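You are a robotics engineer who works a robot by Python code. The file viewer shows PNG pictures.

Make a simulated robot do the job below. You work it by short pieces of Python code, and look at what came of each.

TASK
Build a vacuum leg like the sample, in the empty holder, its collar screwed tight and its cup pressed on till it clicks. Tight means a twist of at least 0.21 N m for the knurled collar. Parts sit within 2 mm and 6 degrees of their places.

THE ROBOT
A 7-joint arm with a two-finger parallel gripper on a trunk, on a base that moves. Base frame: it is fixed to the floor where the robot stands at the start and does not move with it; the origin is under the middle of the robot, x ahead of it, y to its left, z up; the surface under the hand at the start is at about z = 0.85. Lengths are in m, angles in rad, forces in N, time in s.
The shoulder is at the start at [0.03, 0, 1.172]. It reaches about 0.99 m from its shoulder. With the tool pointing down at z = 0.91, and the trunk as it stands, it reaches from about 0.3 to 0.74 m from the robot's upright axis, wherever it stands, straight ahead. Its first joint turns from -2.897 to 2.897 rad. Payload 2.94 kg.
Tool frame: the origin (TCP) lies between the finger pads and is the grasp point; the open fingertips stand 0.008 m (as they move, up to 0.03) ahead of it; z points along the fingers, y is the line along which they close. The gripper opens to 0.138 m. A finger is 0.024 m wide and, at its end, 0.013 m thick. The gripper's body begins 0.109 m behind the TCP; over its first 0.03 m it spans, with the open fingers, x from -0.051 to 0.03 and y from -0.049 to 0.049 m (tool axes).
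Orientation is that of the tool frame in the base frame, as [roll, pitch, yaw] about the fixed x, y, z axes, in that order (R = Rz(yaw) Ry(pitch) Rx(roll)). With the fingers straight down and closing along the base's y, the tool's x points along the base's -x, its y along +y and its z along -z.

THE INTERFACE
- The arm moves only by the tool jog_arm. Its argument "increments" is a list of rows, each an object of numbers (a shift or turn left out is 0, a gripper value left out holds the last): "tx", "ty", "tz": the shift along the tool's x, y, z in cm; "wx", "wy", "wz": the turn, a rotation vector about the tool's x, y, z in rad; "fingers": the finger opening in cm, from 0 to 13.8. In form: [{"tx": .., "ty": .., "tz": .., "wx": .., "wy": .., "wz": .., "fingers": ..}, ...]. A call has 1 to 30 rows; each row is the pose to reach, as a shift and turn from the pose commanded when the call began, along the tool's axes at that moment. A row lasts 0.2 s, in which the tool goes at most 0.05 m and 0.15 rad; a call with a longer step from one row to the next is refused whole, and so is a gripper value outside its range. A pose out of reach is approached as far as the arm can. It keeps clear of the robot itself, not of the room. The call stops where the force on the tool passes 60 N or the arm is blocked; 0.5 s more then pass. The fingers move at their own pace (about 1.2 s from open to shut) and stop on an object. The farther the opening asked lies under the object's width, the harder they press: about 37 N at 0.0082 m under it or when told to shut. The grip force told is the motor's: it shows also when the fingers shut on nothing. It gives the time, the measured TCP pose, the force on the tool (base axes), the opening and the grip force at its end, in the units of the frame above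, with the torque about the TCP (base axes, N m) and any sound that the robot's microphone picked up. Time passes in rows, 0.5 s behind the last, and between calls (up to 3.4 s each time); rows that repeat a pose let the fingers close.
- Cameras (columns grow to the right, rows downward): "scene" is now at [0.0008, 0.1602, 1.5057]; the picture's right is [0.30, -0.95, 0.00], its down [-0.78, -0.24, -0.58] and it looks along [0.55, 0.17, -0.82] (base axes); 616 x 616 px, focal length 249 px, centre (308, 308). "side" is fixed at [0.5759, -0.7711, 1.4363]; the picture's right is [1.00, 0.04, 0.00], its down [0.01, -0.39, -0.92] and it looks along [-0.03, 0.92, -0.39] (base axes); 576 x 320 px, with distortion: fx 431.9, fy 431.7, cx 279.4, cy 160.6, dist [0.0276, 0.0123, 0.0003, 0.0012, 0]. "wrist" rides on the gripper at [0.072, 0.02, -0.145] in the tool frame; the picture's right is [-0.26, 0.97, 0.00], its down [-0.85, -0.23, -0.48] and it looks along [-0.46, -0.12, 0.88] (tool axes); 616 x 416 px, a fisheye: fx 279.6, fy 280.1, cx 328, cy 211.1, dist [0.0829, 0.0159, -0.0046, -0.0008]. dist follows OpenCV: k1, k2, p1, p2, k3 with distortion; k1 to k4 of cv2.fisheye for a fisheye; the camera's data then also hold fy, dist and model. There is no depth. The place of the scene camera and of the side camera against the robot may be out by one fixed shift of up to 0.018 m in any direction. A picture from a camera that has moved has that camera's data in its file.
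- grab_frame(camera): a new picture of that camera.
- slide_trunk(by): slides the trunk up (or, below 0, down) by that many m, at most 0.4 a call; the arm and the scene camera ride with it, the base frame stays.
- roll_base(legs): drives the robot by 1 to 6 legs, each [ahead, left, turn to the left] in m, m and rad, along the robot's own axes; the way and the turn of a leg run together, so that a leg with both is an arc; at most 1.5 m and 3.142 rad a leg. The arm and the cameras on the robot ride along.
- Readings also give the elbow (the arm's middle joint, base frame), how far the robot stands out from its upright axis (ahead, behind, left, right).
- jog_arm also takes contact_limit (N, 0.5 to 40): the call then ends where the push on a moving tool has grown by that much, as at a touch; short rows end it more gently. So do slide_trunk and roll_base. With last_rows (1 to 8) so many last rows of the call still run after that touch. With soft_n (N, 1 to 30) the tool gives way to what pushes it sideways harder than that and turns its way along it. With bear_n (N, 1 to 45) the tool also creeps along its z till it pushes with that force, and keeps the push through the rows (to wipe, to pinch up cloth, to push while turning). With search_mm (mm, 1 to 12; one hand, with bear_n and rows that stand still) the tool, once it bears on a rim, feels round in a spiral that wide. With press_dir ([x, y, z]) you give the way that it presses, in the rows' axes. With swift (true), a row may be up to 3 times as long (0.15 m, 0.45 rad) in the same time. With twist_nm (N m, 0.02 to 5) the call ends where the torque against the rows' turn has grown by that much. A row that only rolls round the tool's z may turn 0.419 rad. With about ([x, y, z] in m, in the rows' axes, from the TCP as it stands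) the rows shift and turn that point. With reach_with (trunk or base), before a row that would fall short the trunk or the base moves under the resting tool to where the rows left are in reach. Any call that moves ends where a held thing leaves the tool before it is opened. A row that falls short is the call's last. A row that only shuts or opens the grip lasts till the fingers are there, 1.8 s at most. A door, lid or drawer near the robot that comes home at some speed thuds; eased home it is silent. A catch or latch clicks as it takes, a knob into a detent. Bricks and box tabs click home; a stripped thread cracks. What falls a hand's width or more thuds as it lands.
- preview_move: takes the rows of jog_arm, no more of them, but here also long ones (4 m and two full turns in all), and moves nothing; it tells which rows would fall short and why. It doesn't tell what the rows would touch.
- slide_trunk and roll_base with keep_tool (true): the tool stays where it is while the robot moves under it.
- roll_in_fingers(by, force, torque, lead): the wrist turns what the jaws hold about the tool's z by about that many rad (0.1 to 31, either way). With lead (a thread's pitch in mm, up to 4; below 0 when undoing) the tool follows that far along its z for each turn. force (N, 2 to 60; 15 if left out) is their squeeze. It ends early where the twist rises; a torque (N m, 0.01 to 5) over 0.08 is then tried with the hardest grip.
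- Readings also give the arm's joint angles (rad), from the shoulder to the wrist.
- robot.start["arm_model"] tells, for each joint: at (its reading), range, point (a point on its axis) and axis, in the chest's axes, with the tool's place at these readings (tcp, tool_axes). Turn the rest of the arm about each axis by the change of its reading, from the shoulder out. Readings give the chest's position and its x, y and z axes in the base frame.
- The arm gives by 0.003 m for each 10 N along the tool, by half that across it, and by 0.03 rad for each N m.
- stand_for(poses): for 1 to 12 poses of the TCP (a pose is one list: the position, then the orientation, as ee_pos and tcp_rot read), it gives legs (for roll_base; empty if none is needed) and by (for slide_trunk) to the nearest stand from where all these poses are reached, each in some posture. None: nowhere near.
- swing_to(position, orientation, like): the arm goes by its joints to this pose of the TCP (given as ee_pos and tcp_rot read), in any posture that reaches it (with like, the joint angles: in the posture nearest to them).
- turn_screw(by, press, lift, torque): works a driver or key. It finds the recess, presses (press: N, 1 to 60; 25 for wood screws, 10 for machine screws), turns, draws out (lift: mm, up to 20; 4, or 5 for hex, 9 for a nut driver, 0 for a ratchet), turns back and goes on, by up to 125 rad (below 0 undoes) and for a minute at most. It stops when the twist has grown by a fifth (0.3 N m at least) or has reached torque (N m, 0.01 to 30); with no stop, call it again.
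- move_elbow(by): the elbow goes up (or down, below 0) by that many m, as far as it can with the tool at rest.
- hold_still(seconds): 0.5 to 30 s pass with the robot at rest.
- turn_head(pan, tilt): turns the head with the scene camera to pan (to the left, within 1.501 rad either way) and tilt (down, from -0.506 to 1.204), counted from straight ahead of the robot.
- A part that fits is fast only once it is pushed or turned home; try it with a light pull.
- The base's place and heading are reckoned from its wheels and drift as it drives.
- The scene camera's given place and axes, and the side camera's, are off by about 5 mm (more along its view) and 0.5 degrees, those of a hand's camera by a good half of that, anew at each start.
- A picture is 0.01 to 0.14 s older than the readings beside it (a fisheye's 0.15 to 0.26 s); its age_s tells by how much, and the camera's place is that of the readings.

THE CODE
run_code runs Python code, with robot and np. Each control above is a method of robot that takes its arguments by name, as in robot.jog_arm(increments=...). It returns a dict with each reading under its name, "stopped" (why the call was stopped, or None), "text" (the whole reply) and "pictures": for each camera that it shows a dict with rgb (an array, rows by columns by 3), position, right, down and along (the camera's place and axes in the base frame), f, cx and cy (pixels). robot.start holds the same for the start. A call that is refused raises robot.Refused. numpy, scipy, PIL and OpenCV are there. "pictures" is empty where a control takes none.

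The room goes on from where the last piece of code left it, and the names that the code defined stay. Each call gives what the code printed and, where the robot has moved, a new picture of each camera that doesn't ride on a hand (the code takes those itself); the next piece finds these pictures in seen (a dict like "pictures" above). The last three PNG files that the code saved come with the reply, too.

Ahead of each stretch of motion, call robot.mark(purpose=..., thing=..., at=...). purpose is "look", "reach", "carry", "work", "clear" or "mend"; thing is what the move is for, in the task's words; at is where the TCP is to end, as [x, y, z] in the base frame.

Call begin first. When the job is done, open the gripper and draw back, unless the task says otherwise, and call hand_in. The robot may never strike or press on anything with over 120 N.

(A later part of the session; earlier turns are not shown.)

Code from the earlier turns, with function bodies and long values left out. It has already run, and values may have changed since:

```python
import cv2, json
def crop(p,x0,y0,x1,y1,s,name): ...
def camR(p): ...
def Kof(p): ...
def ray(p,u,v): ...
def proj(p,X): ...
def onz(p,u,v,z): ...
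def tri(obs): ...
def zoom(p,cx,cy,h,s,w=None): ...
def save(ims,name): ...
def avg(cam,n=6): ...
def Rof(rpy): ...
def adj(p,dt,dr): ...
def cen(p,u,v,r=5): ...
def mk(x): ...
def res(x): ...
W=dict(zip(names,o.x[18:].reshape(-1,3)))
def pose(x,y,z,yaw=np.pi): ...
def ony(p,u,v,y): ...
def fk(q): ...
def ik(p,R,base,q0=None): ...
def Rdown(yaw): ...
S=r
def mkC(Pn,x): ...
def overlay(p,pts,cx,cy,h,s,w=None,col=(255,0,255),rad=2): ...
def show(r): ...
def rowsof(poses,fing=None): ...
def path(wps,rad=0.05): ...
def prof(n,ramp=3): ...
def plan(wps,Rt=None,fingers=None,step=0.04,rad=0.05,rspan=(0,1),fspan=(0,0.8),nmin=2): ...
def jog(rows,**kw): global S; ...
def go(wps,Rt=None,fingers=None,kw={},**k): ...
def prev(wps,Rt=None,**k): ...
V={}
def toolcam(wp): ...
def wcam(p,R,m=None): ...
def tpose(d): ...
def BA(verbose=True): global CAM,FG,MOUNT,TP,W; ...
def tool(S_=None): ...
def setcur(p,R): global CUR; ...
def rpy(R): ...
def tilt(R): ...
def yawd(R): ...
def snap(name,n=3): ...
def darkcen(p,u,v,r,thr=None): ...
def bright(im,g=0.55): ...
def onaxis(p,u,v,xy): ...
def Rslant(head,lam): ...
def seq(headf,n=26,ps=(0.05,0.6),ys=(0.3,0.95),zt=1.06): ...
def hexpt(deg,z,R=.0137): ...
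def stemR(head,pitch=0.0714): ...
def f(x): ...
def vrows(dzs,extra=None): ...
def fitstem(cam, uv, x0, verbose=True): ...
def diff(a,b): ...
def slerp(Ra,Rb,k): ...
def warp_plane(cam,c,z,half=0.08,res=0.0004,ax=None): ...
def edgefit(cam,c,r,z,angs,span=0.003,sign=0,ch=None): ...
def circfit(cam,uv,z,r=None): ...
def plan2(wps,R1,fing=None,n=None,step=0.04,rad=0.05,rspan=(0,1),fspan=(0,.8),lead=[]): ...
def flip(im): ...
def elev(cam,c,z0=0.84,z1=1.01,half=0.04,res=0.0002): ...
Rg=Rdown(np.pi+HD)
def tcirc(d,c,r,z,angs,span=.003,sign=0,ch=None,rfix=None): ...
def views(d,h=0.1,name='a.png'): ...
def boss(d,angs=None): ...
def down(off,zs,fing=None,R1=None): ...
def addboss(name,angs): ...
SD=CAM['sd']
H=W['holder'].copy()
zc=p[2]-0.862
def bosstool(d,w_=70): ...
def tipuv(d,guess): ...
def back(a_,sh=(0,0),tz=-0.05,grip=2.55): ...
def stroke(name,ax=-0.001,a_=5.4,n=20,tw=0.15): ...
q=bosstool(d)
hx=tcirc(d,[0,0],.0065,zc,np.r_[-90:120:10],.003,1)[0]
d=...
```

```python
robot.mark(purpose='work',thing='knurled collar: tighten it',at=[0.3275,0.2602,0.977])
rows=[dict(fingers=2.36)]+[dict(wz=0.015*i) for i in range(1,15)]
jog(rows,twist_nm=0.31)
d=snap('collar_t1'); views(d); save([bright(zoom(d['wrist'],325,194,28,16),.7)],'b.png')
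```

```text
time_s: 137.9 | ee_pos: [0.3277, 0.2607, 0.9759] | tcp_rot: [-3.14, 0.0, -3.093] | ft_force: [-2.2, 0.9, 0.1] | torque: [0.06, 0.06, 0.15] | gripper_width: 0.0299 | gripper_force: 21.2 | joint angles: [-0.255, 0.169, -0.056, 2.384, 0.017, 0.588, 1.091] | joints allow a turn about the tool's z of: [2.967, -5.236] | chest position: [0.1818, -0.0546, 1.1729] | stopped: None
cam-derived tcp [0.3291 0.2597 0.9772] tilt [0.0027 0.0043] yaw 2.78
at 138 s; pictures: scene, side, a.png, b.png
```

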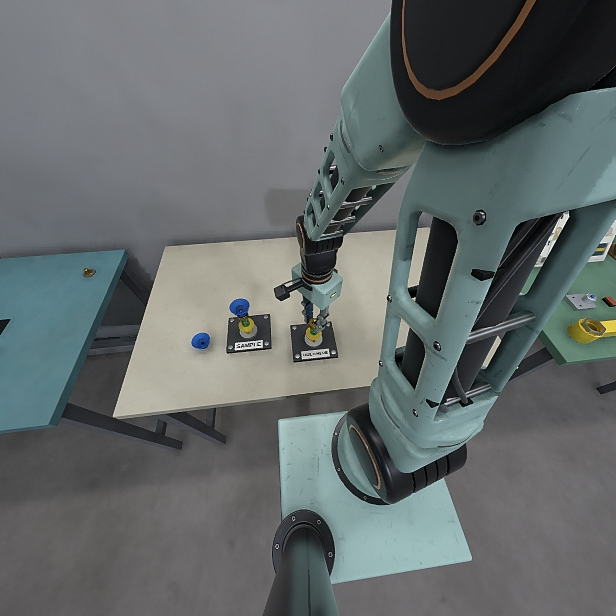

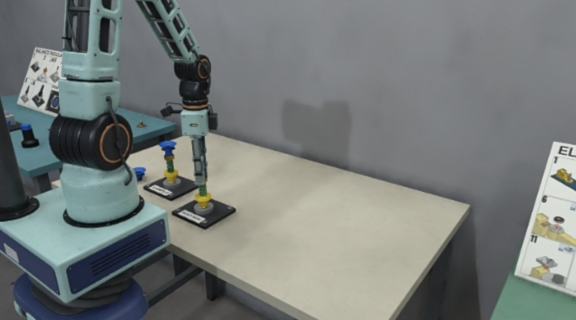

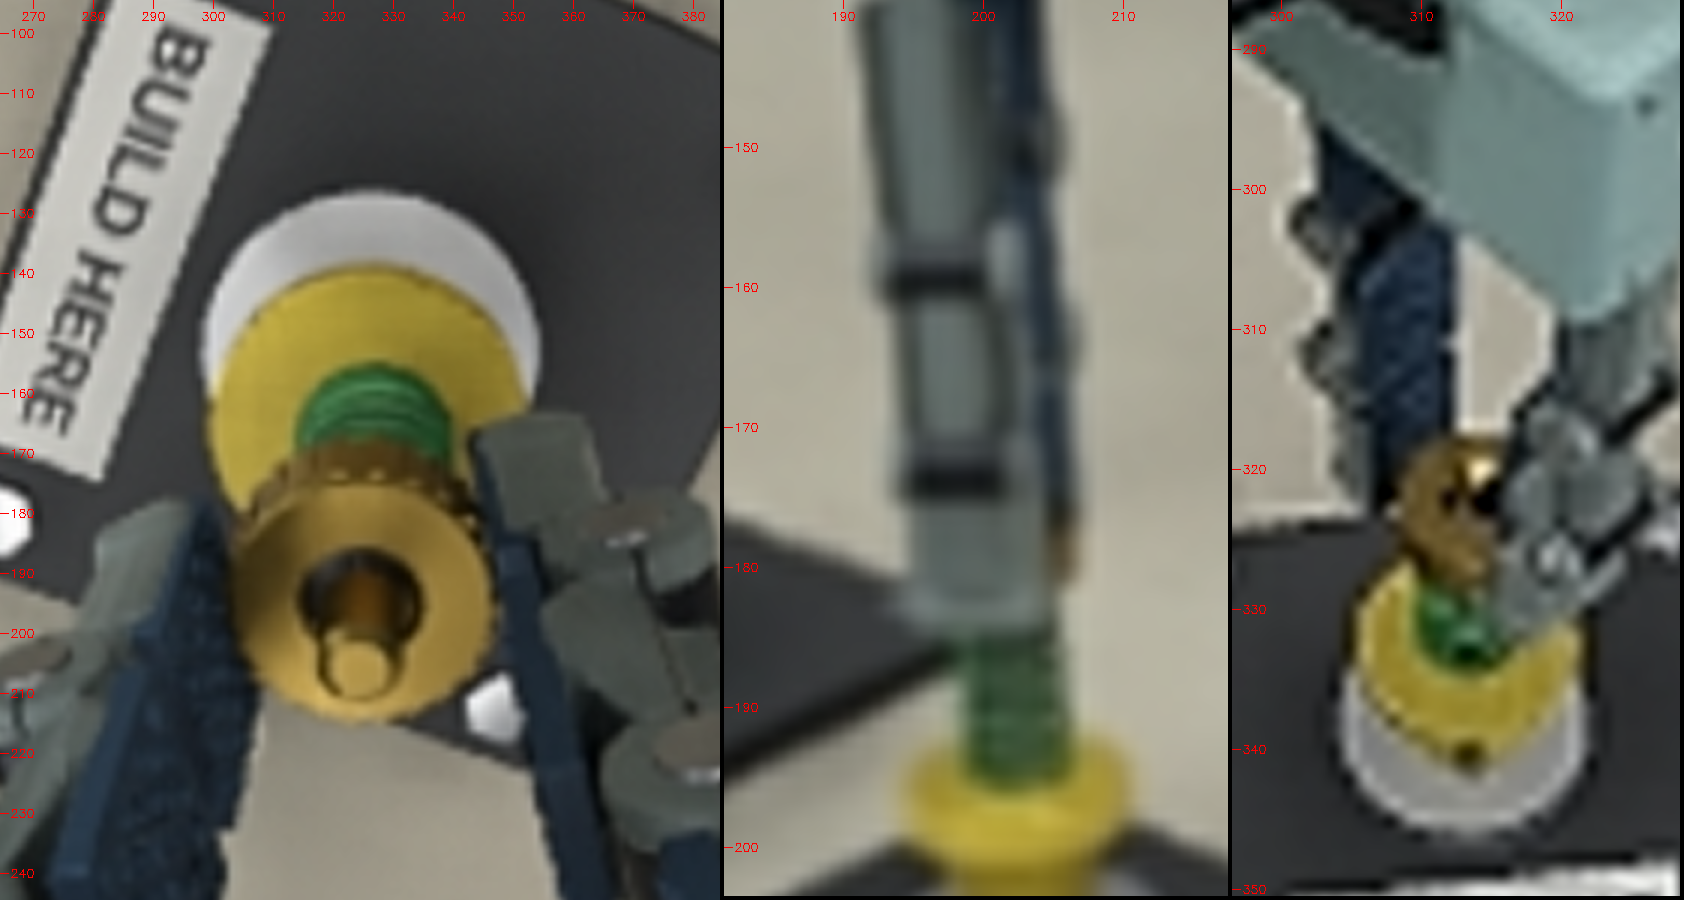

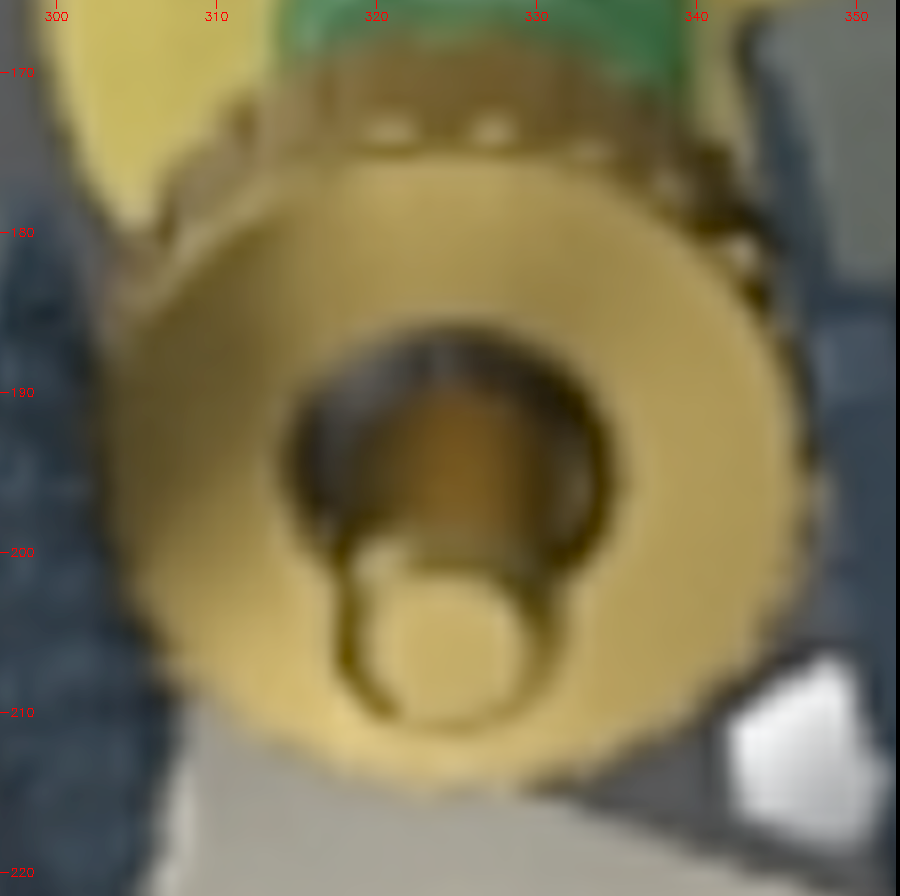

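```python
jog([dict(wz=0.03*i,tz=0.001*i) for i in range(1,13)],twist_nm=0.2)
d=snap('collar_t2'); views(d); save([bright(zoom(d['wrist'],325,194,28,16),.7)],'b.png')
```

```text
time_s: 140.6 | ee_pos: [0.3269, 0.2606, 0.9782] | tcp_rot: [-3.138, 0.0, 2.828] | ft_force: [-0.6, -0.8, -0.4] | torque: [-0.04, -0.01, 0.15] | gripper_width: 0.0293 | gripper_force: 19.5 | joint angles: [-0.305, 0.171, -0.106, 2.379, 0.031, 0.595, 1.438] | joints allow a turn about the tool's z of: [2.618, -5.585] | chest position: [0.1818, -0.0549, 1.1729] | stopped: None
cam-derived tcp [0.3268 0.2598 0.9782] tilt [ 0.0022 -0.0008] yaw -17.96
at 141 s; pictures: scene, side, a.png, b.png
```

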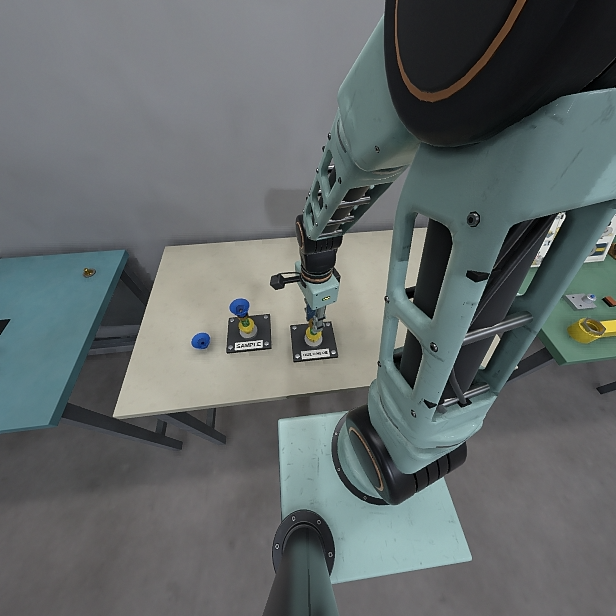

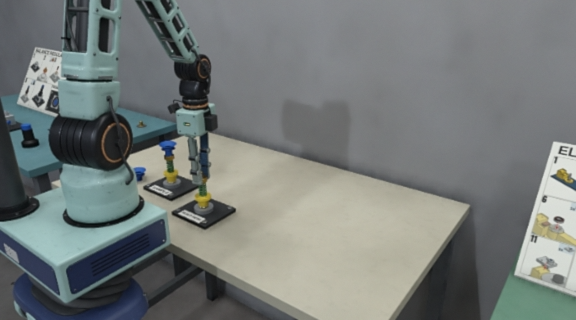

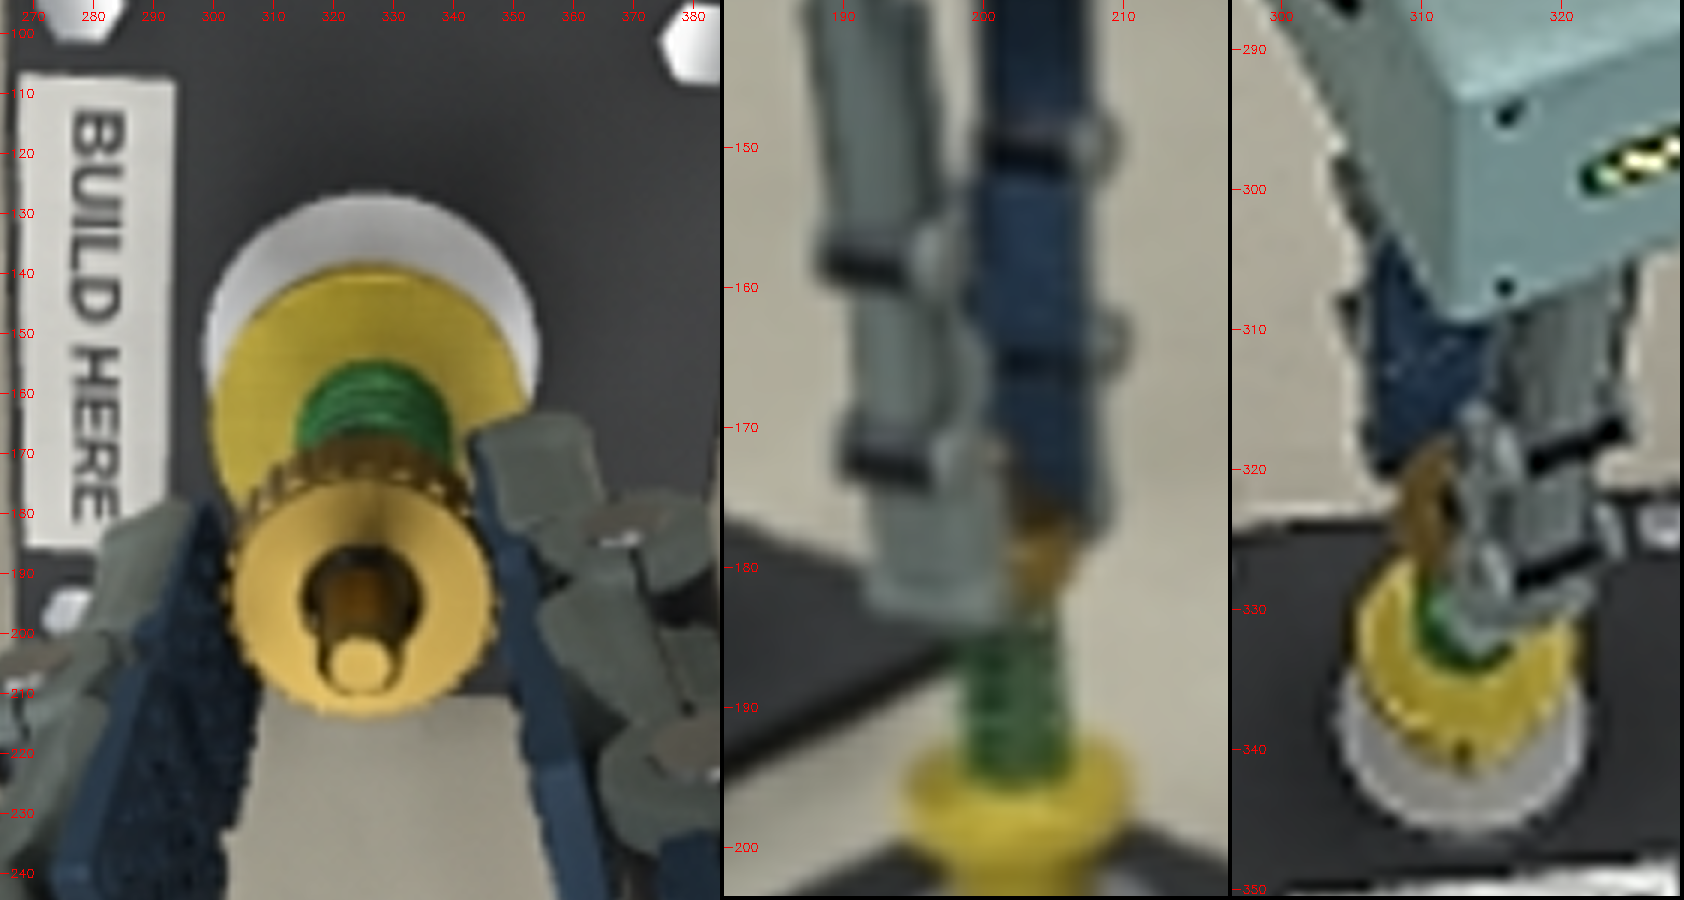

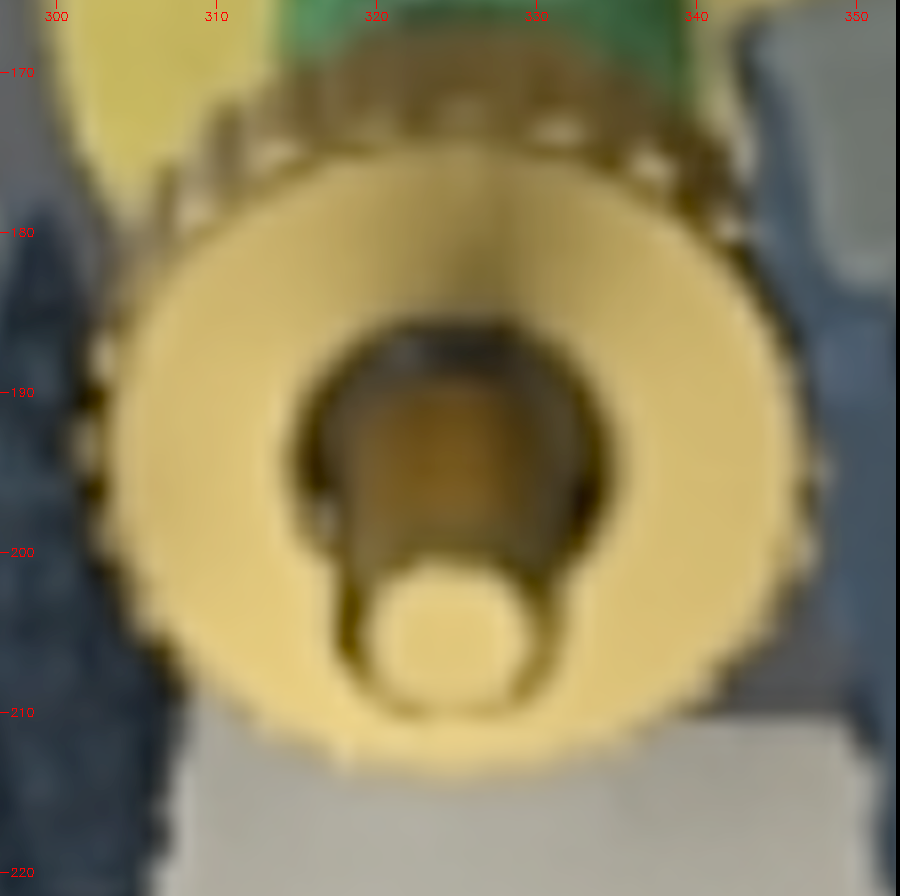

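```python
jog([dict(fingers=2.0)]+[dict(wz=0.02*i) for i in range(1,11)],twist_nm=0.28)
d=snap('collar_t3'); views(d)
def unroll(d,z=None):
    z=z or zc; x,e=tcirc(d,[-.001,0],.0143,z,np.r_[130:250:5],.003,-1,ch=[1,0,-1]); c=tcirc(d,[-.001,0],.0065,z,np.r_[-80:115:8],.002,1,rfix=.0068)[0]
    A,Rr=np.meshgrid(np.radians(np.arange(-120,240,.25)),np.arange(.0115,.0175,.00006)); X=np.stack([c[0]+Rr*np.cos(A),c[1]+Rr*np.sin(A),0*A+z],-1).reshape(-1,3)
    uv=proj(d['tc'],X).reshape(*A.shape,2).astype(np.float32); im=cv2.remap(d['wrist']['rgb'],uv[...,0],uv[...,1],cv2.INTER_CUBIC); im[:12,::60]=(255,0,0); return im
save(bright(np.vstack([unroll(V[n]) for n in ('collar_b4','collar_s5','collar_t1','collar_t2','collar_t3')]),.7),'b.png')
```

```text
time_s: 145.9 | ee_pos: [0.3271, 0.2606, 0.9782] | tcp_rot: [-3.141, 0.002, 2.64] | ft_force: [0.9, -0.3, 3.2] | torque: [-0.04, -0.01, 0.35] | gripper_width: 0.0293 | gripper_force: 35.9 | joint angles: [-0.333, 0.171, -0.134, 2.381, 0.035, 0.592, 1.628] | joints allow a turn about the tool's z of: [2.443, -5.76] | chest position: [0.1818, -0.0553, 1.1731] | stopped: None
cam-derived tcp [0.327  0.2594 0.9781] tilt [ 0.0051 -0.0013] yaw -28.74
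at 146 s; pictures: scene, side, a.png, b.png
```

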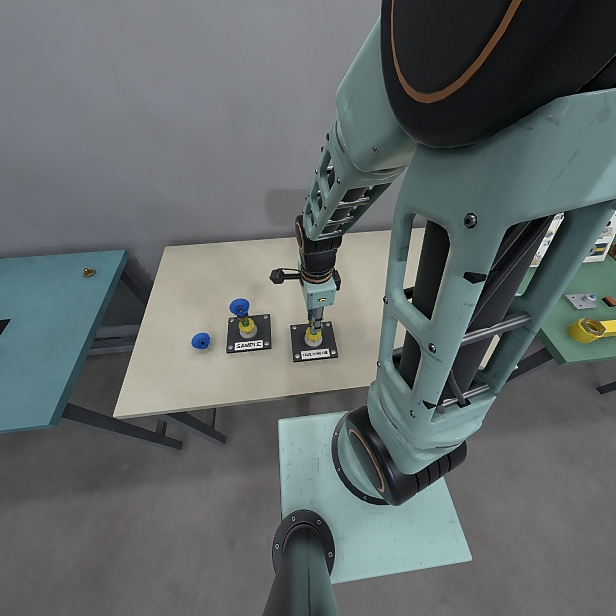

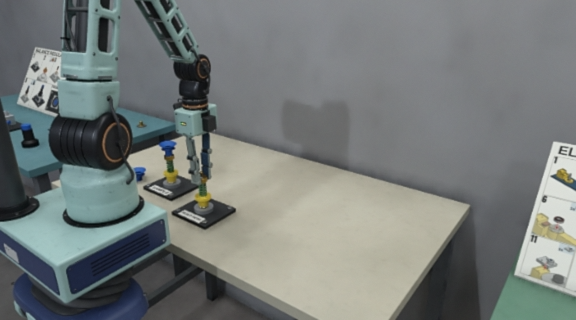

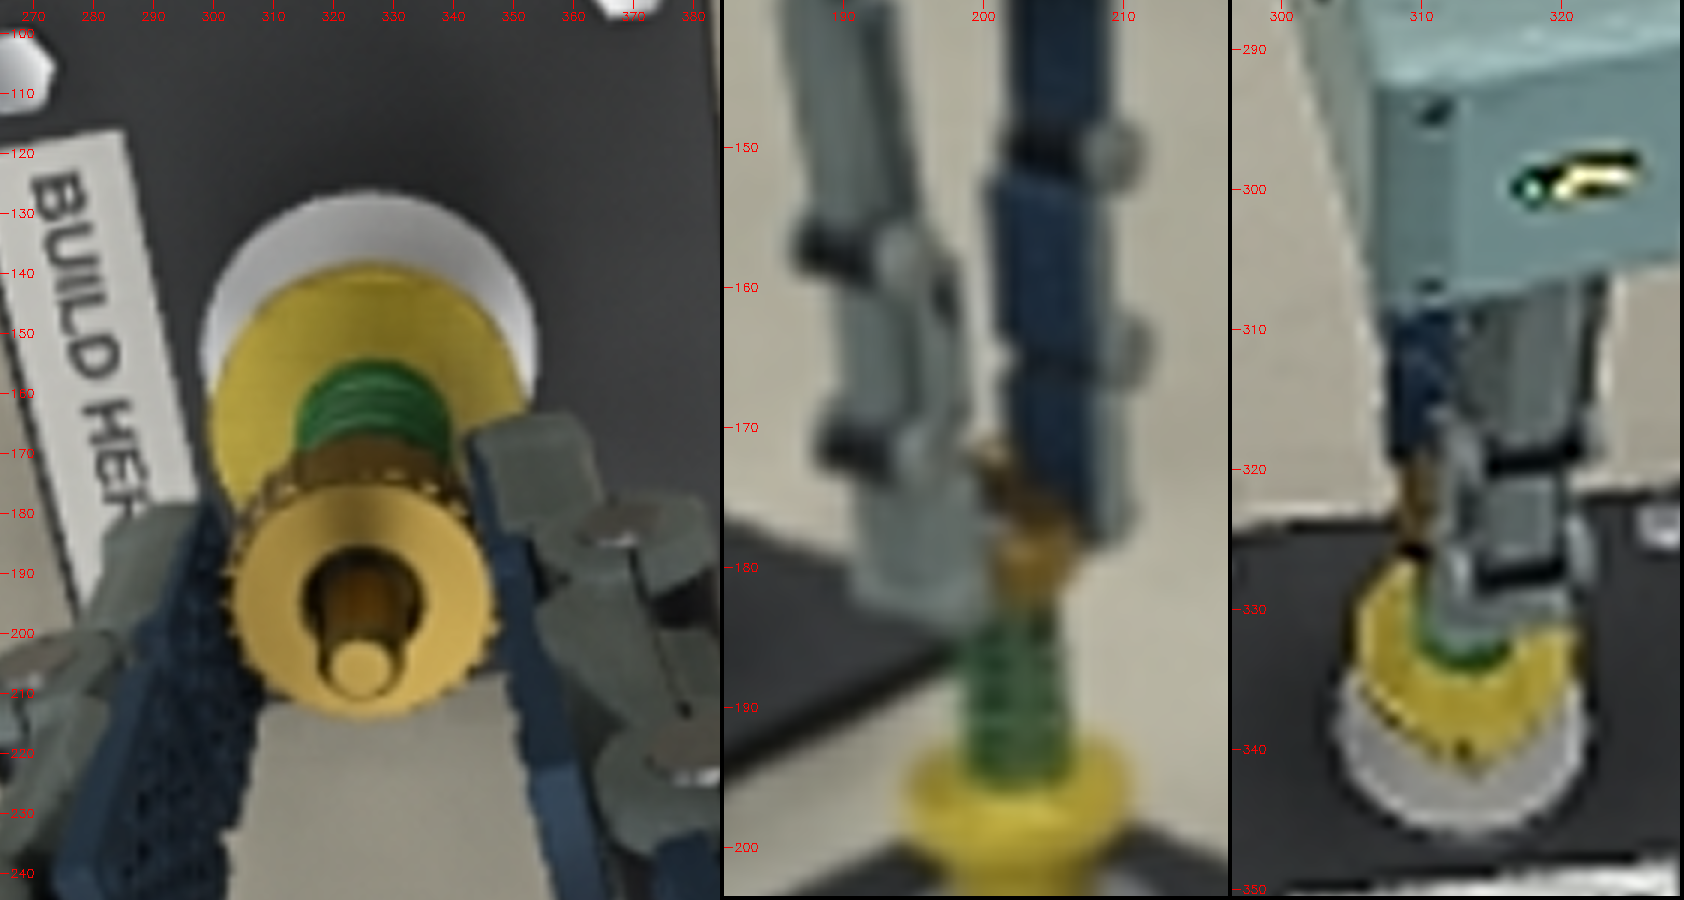

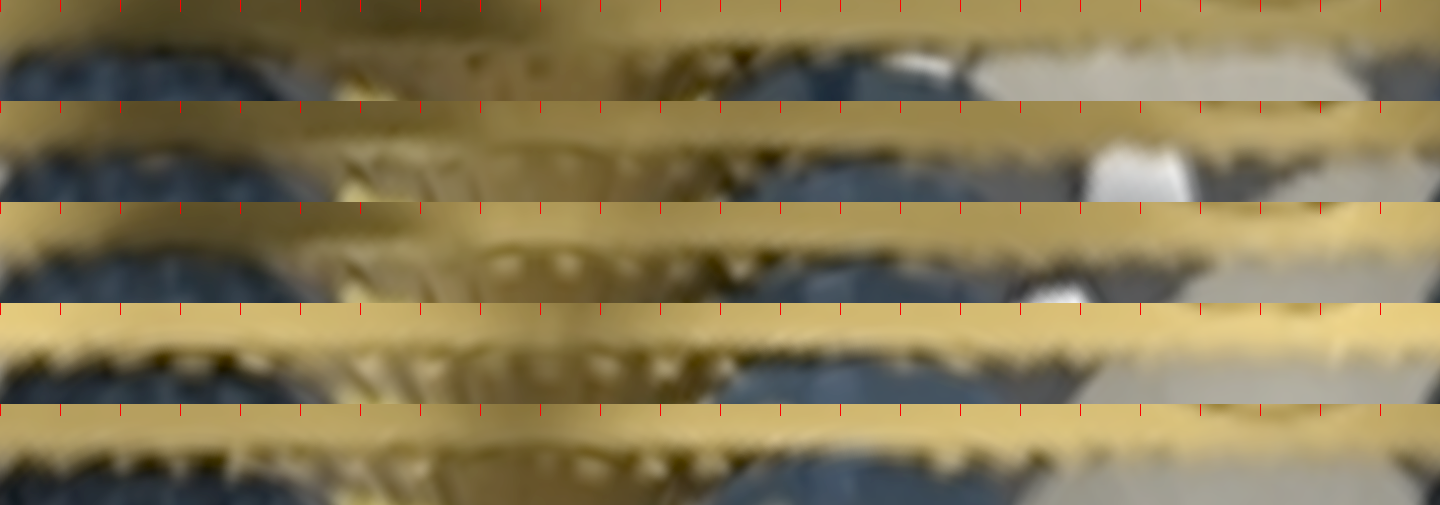

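```python
p,R=tool(); c=W['cup']
robot.mark(purpose='clear',thing='knurled collar',at=[float(p[0]),float(p[1]),1.02])
jog(down([0,0],[p[2],p[2]+.003,p[2]+.018,1.02],[4.2,4.6,5.0,5.4]))
d=snap('collar_done'); views(d,.07,'c.png')
robot.mark(purpose='reach',thing='blue cup',at=[float(c[0]),float(c[1]),0.9])
wps=[[p[0],p[1],1.06],[c[0],c[1],1.06],[c[0],c[1],0.935]]
rows=plan(wps,Rg,fingers=6.8,step=0.035,rspan=(0.03,.85),rad=.05)
t=robot.preview_move(increments=rows+rowsof([(np.array([c[0],c[1],.895]),Rg)]))['text']; print(t)
if t.startswith('every'):
    jog(rows); d=snap('cup_pre'); w=d['wrist']
    save([overlay(d['cam'],np.array([W['cup'],W['sample']]),308,208,208,2,308)],'a.png')
    save([overlay(d['cam'],np.array([W['cup']]),325,180,48,10,58),zoom(d['scene'],201,335,24,14,20)],'b.png')
```

```text
time_s: 147.6 | ee_pos: [0.3301, 0.2594, 1.0186] | tcp_rot: [3.141, 0.004, 2.623] | ft_force: [0.2, 0.3, 0.1] | torque: [0.02, -0.04, 0.03] | gripper_width: 0.0539 | gripper_force: 0.0 | joint angles: [-0.34, 0.068, -0.143, 2.346, 0.009, 0.728, 1.663] | joints allow a turn about the tool's z of: [1.396, -4.712] | chest position: [0.1819, -0.0549, 1.173] | stopped: None
cam-derived tcp [0.3283 0.259  1.0186] tilt [ 0.0052 -0.0008] yaw -29.64
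every row is in reach
time_s: 152.5 | ee_pos: [0.0761, 0.4662, 0.9379] | tcp_rot: [3.137, 0.002, -1.396] | ft_force: [-0.5, 0.4, -0.4] | torque: [0.0, 0.0, -0.02] | gripper_width: 0.0659 | gripper_force: 0.0 | joint angles: [-0.63, 0.67, 0.305, 1.73, -0.258, 0.78, 0.265] | joints allow a turn about the tool's z of: [3.665, -3.84] | chest position: [0.1818, -0.0551, 1.173] | stopped: None
cam-derived tcp [0.075  0.4649 0.9378] tilt [-0.0095  0.0002] yaw 100.15
at 153 s; pictures: scene, side, c.png, a.png, b.png
```

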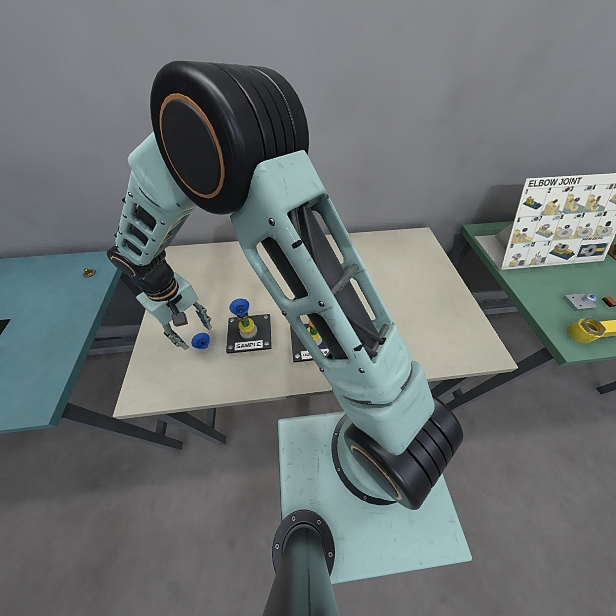

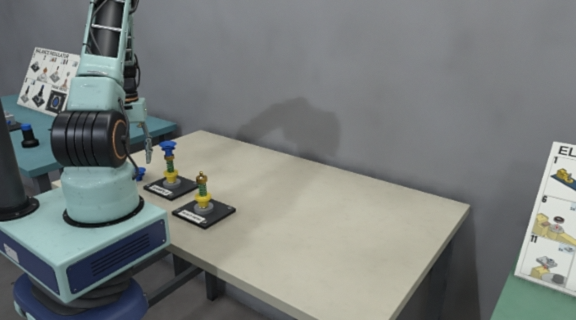

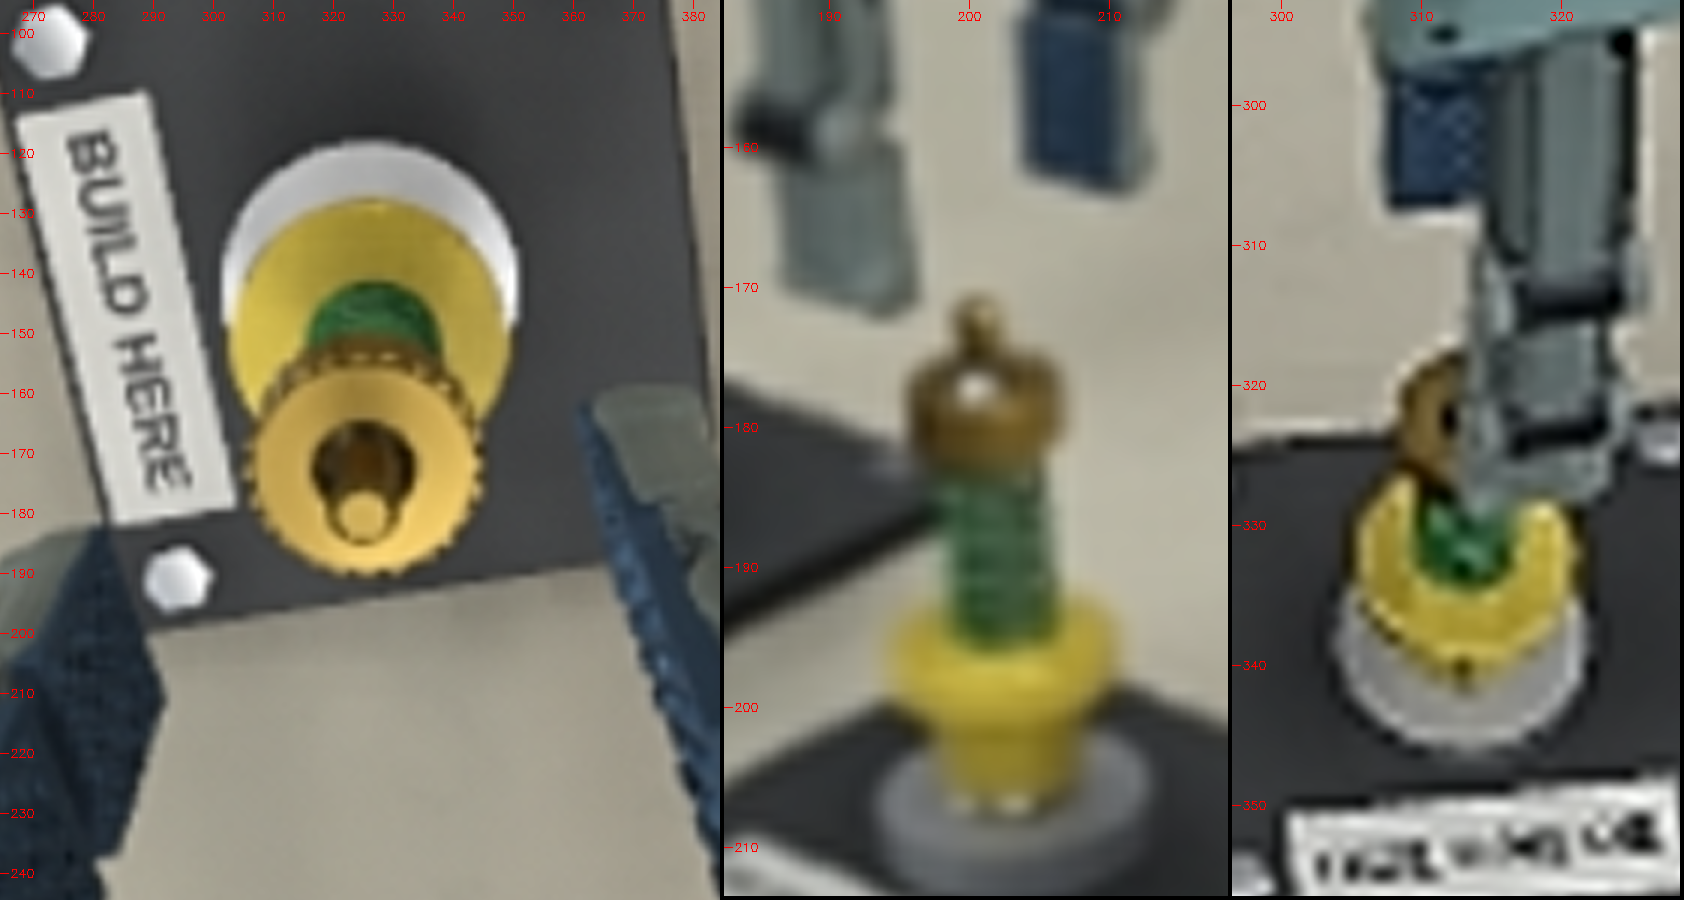

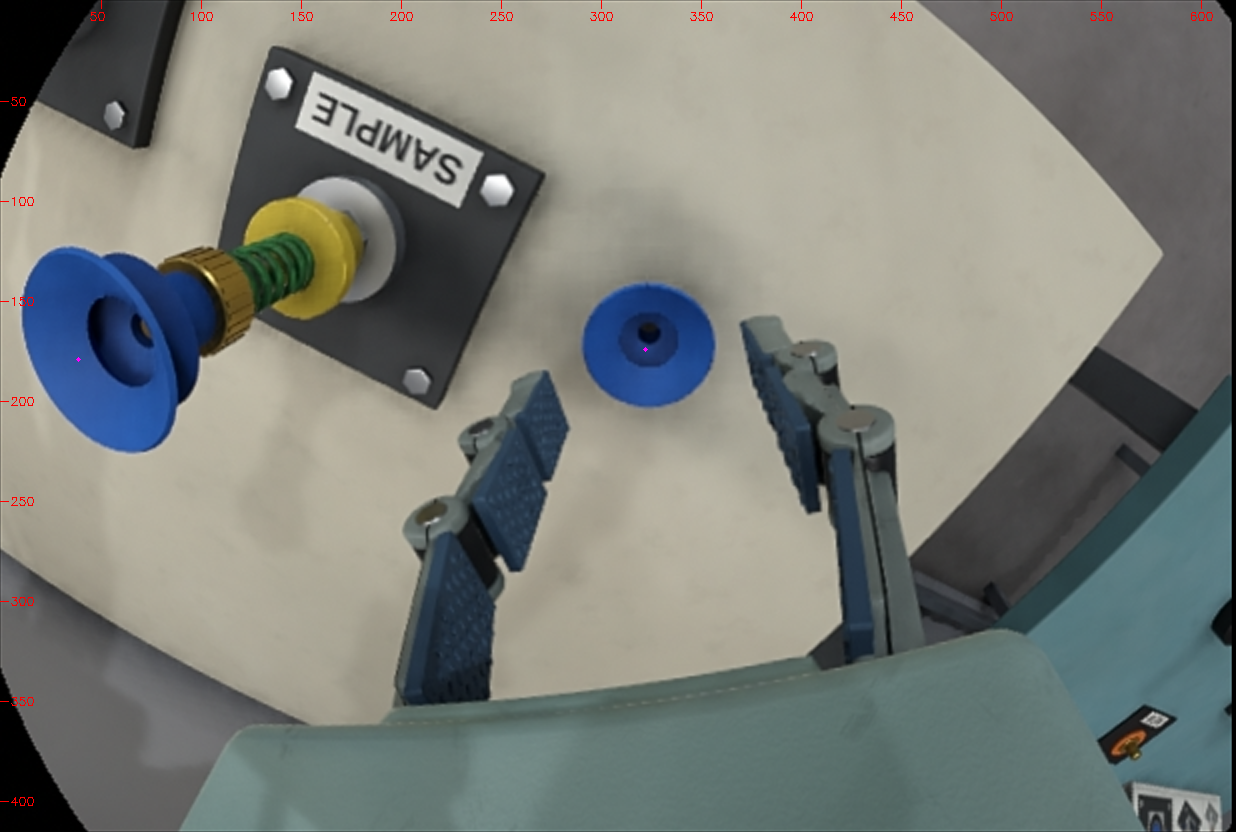

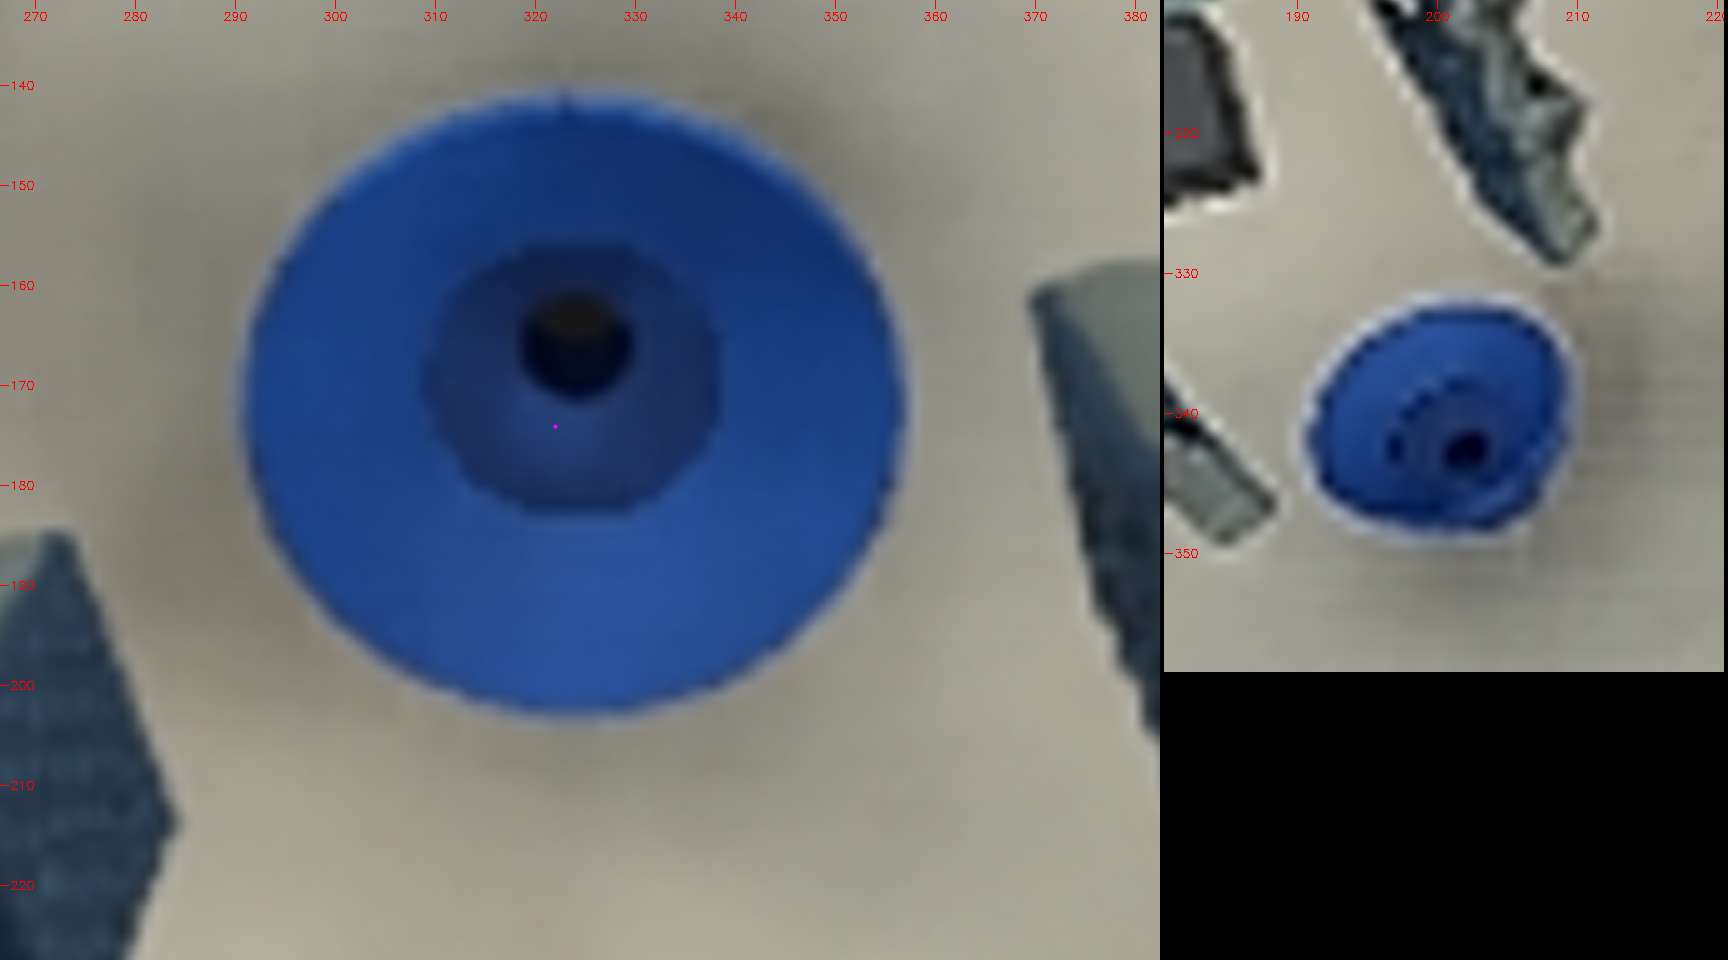

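```python
p,R=tool(); zr=p[2]-0.885
x,e=tcirc(d,[0,0],.025,zr,np.r_[0:360:6],.004,-1,ch=[-1,0,1]); print(x,e); q=p+R@[x[0],x[1],zr]; print(q)
print('sample diff',np.abs(d['side']['rgb'][138:190,155:182].astype(int)-V['stem_pre']['side']['rgb'][138:190,155:182]).mean())
save([elev(d['cam'],W['sample']),elev(dict(SD,rgb=d['side']['rgb']),W['sample']),elev(dict(SD,rgb=d['side']['rgb']),H)],'c.png')
gp=np.array([q[0],q[1],0.901])
go([gp+[0,0,.02],gp],Rg,fingers=6.1,step=0.011,rad=0.008)
d=snap('cup_at'); p,R=tool(); zr=p[2]-0.885
x,e=tcirc(d,[0,0],.025,zr,np.r_[-40:60:5,130:240:5],.005,-1,ch=[-1,0,1]); print(zr,x,e)
save([overlay(d['tc'],np.array([[0,0,zr]]),325,190,48,10,62),zoom(d['scene'],201,335,24,14,20)],'b.png')
```

```text
[ 0.0018 -0.0008  0.0252] 8.550019989882716e-05
[0.0763 0.4639 0.885 ]
sample diff 6.614909781576448
time_s: 154.0 | ee_pos: [0.0767, 0.4642, 0.9001] | tcp_rot: [-3.136, -0.005, -1.396] | ft_force: [-0.6, -0.1, 0.7] | torque: [0.01, 0.03, -0.04] | gripper_width: 0.0599 | gripper_force: 0.1 | joint angles: [-0.66, 0.737, 0.272, 1.74, -0.29, 0.709, 0.295] | joints allow a turn about the tool's z of: [3.665, -3.84] | chest position: [0.1818, -0.0551, 1.173] | stopped: None
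cam-derived tcp [0.0775 0.4628 0.8989] tilt [ 0.0052 -0.0025] yaw 100.01
0.014476676558871304 [-0.      0.0004  0.0252] 6.722249361463227e-05
at 154 s; pictures: scene, side, c.png, b.png
```

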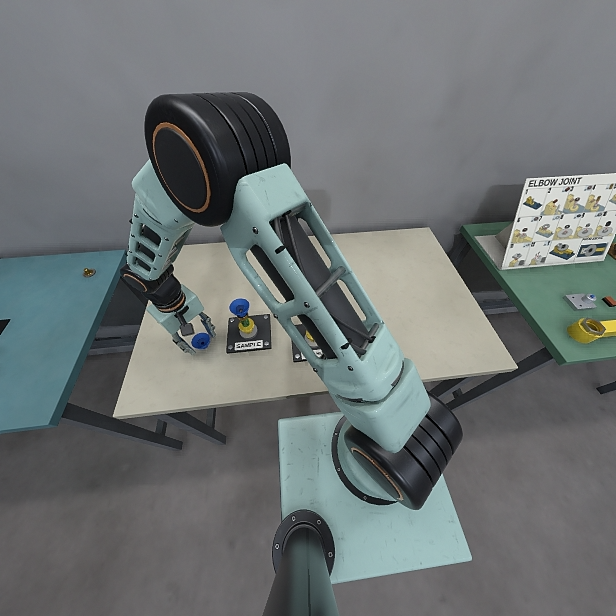

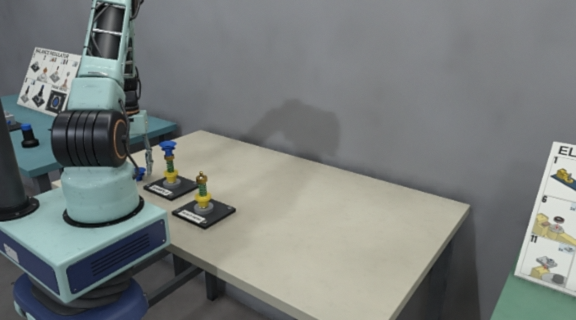

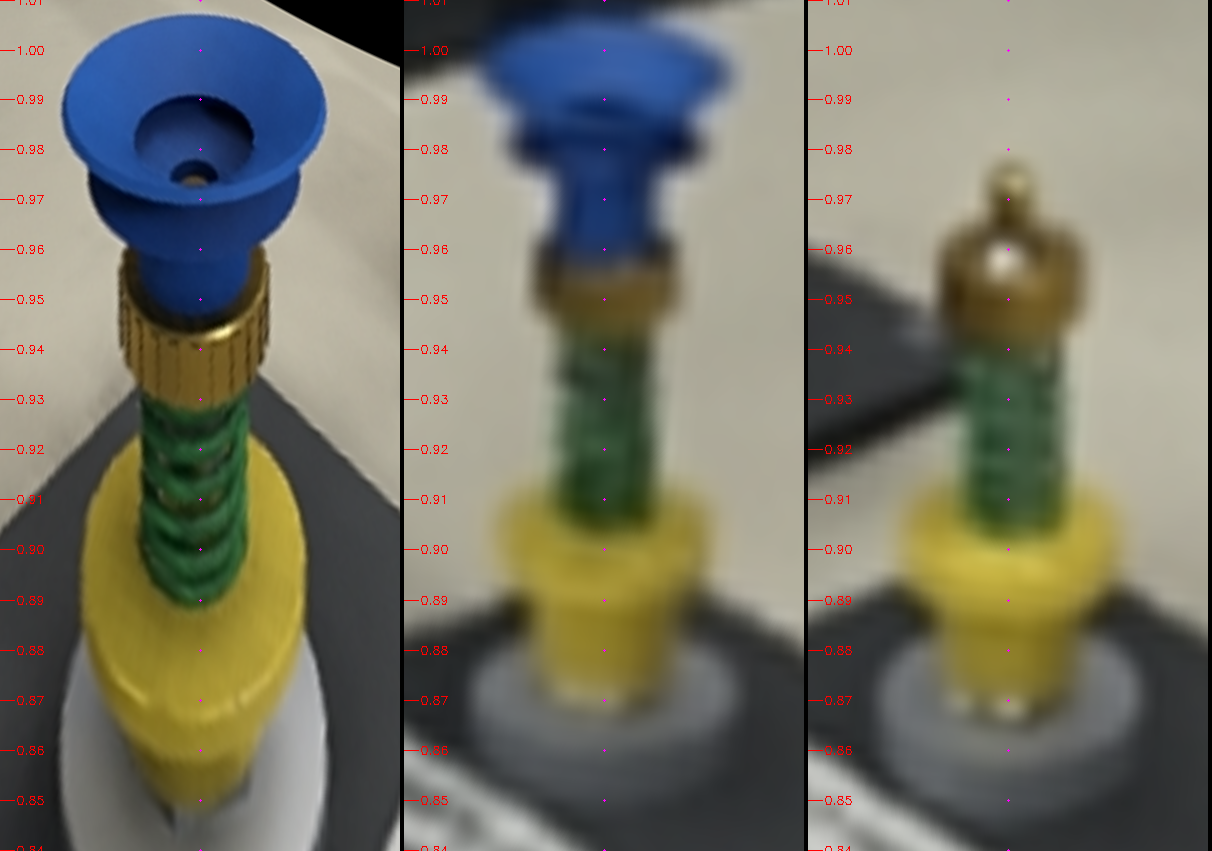

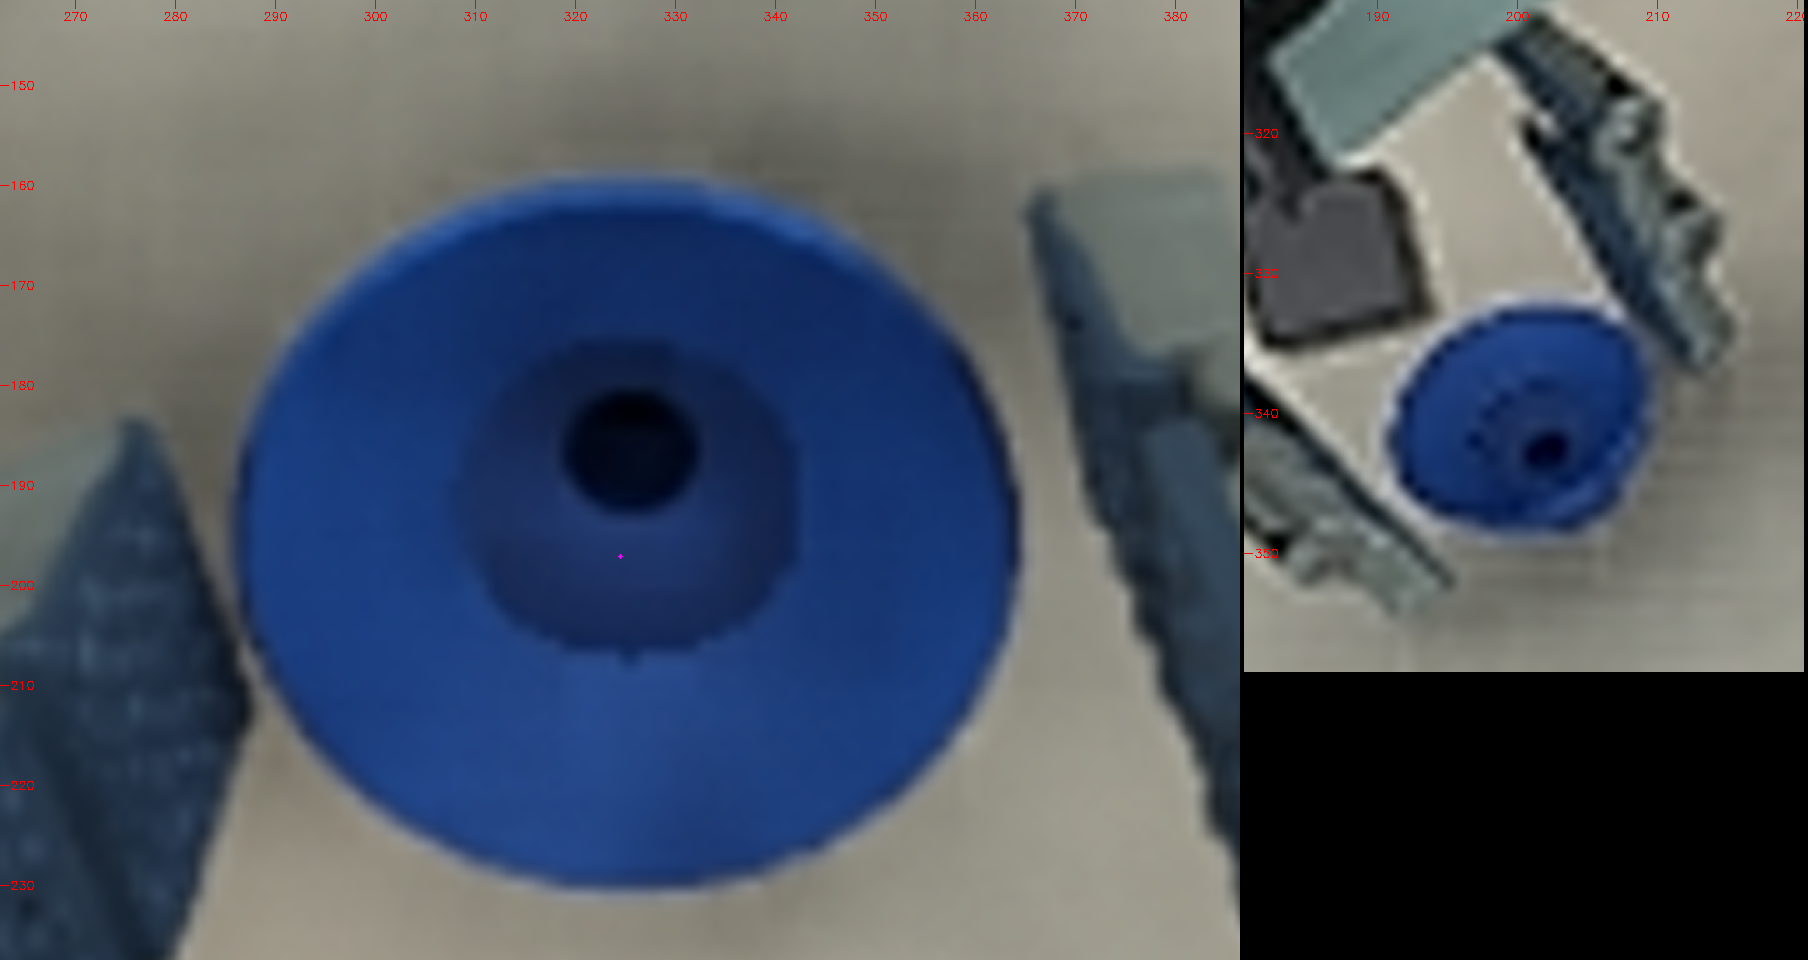

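```python
jog([dict(ty=.03,fingers=5.5),dict(ty=.03,fingers=4.58)])
d=snap('cup_grip'); p,R=tool()
def cupfit(d):
    x,e=tcirc(d,[0,0],.025,zr,np.r_[-30:55:5,140:235:5],.005,-1,ch=[-1,0,1]); uv=darkcen(d['wrist'],325.5,186.7,10); print('rim',x,e.round(5),'hole uv',np.round(uv,2),onz(d['tc'],*uv,zr+.018))
cupfit(V['cup_at']); cupfit(d)
save([overlay(d['tc'],np.array([[0,0,zr]]),325,190,48,10,62),zoom(d['scene'],201,335,24,14,20)],'b.png')
```

```text
time_s: 155.1 | ee_pos: [0.0768, 0.4641, 0.9005] | tcp_rot: [-3.134, -0.001, -1.397] | ft_force: [-0.3, 1.2, 0.3] | torque: [-0.01, 0.02, -0.01] | gripper_width: 0.0487 | gripper_force: 10.8 | joint angles: [-0.661, 0.738, 0.272, 1.738, -0.291, 0.709, 0.295] | joints allow a turn about the tool's z of: [3.665, -3.84] | chest position: [0.1819, -0.0551, 1.173] | stopped: None
cam-derived tcp [0.0772 0.4633 0.8989] tilt [ 0.0055 -0.0018] yaw 100.02
rim [-0.0001  0.0005  0.0252] 6e-05 hole uv [325.71 184.94] [0.0006 0.0006 0.0325]
rim [-0.      0.0006  0.0255] 8e-05 hole uv [325.89 184.76] [0.0007 0.0008 0.0325]
at 155 s; pictures: scene, side, b.png
```

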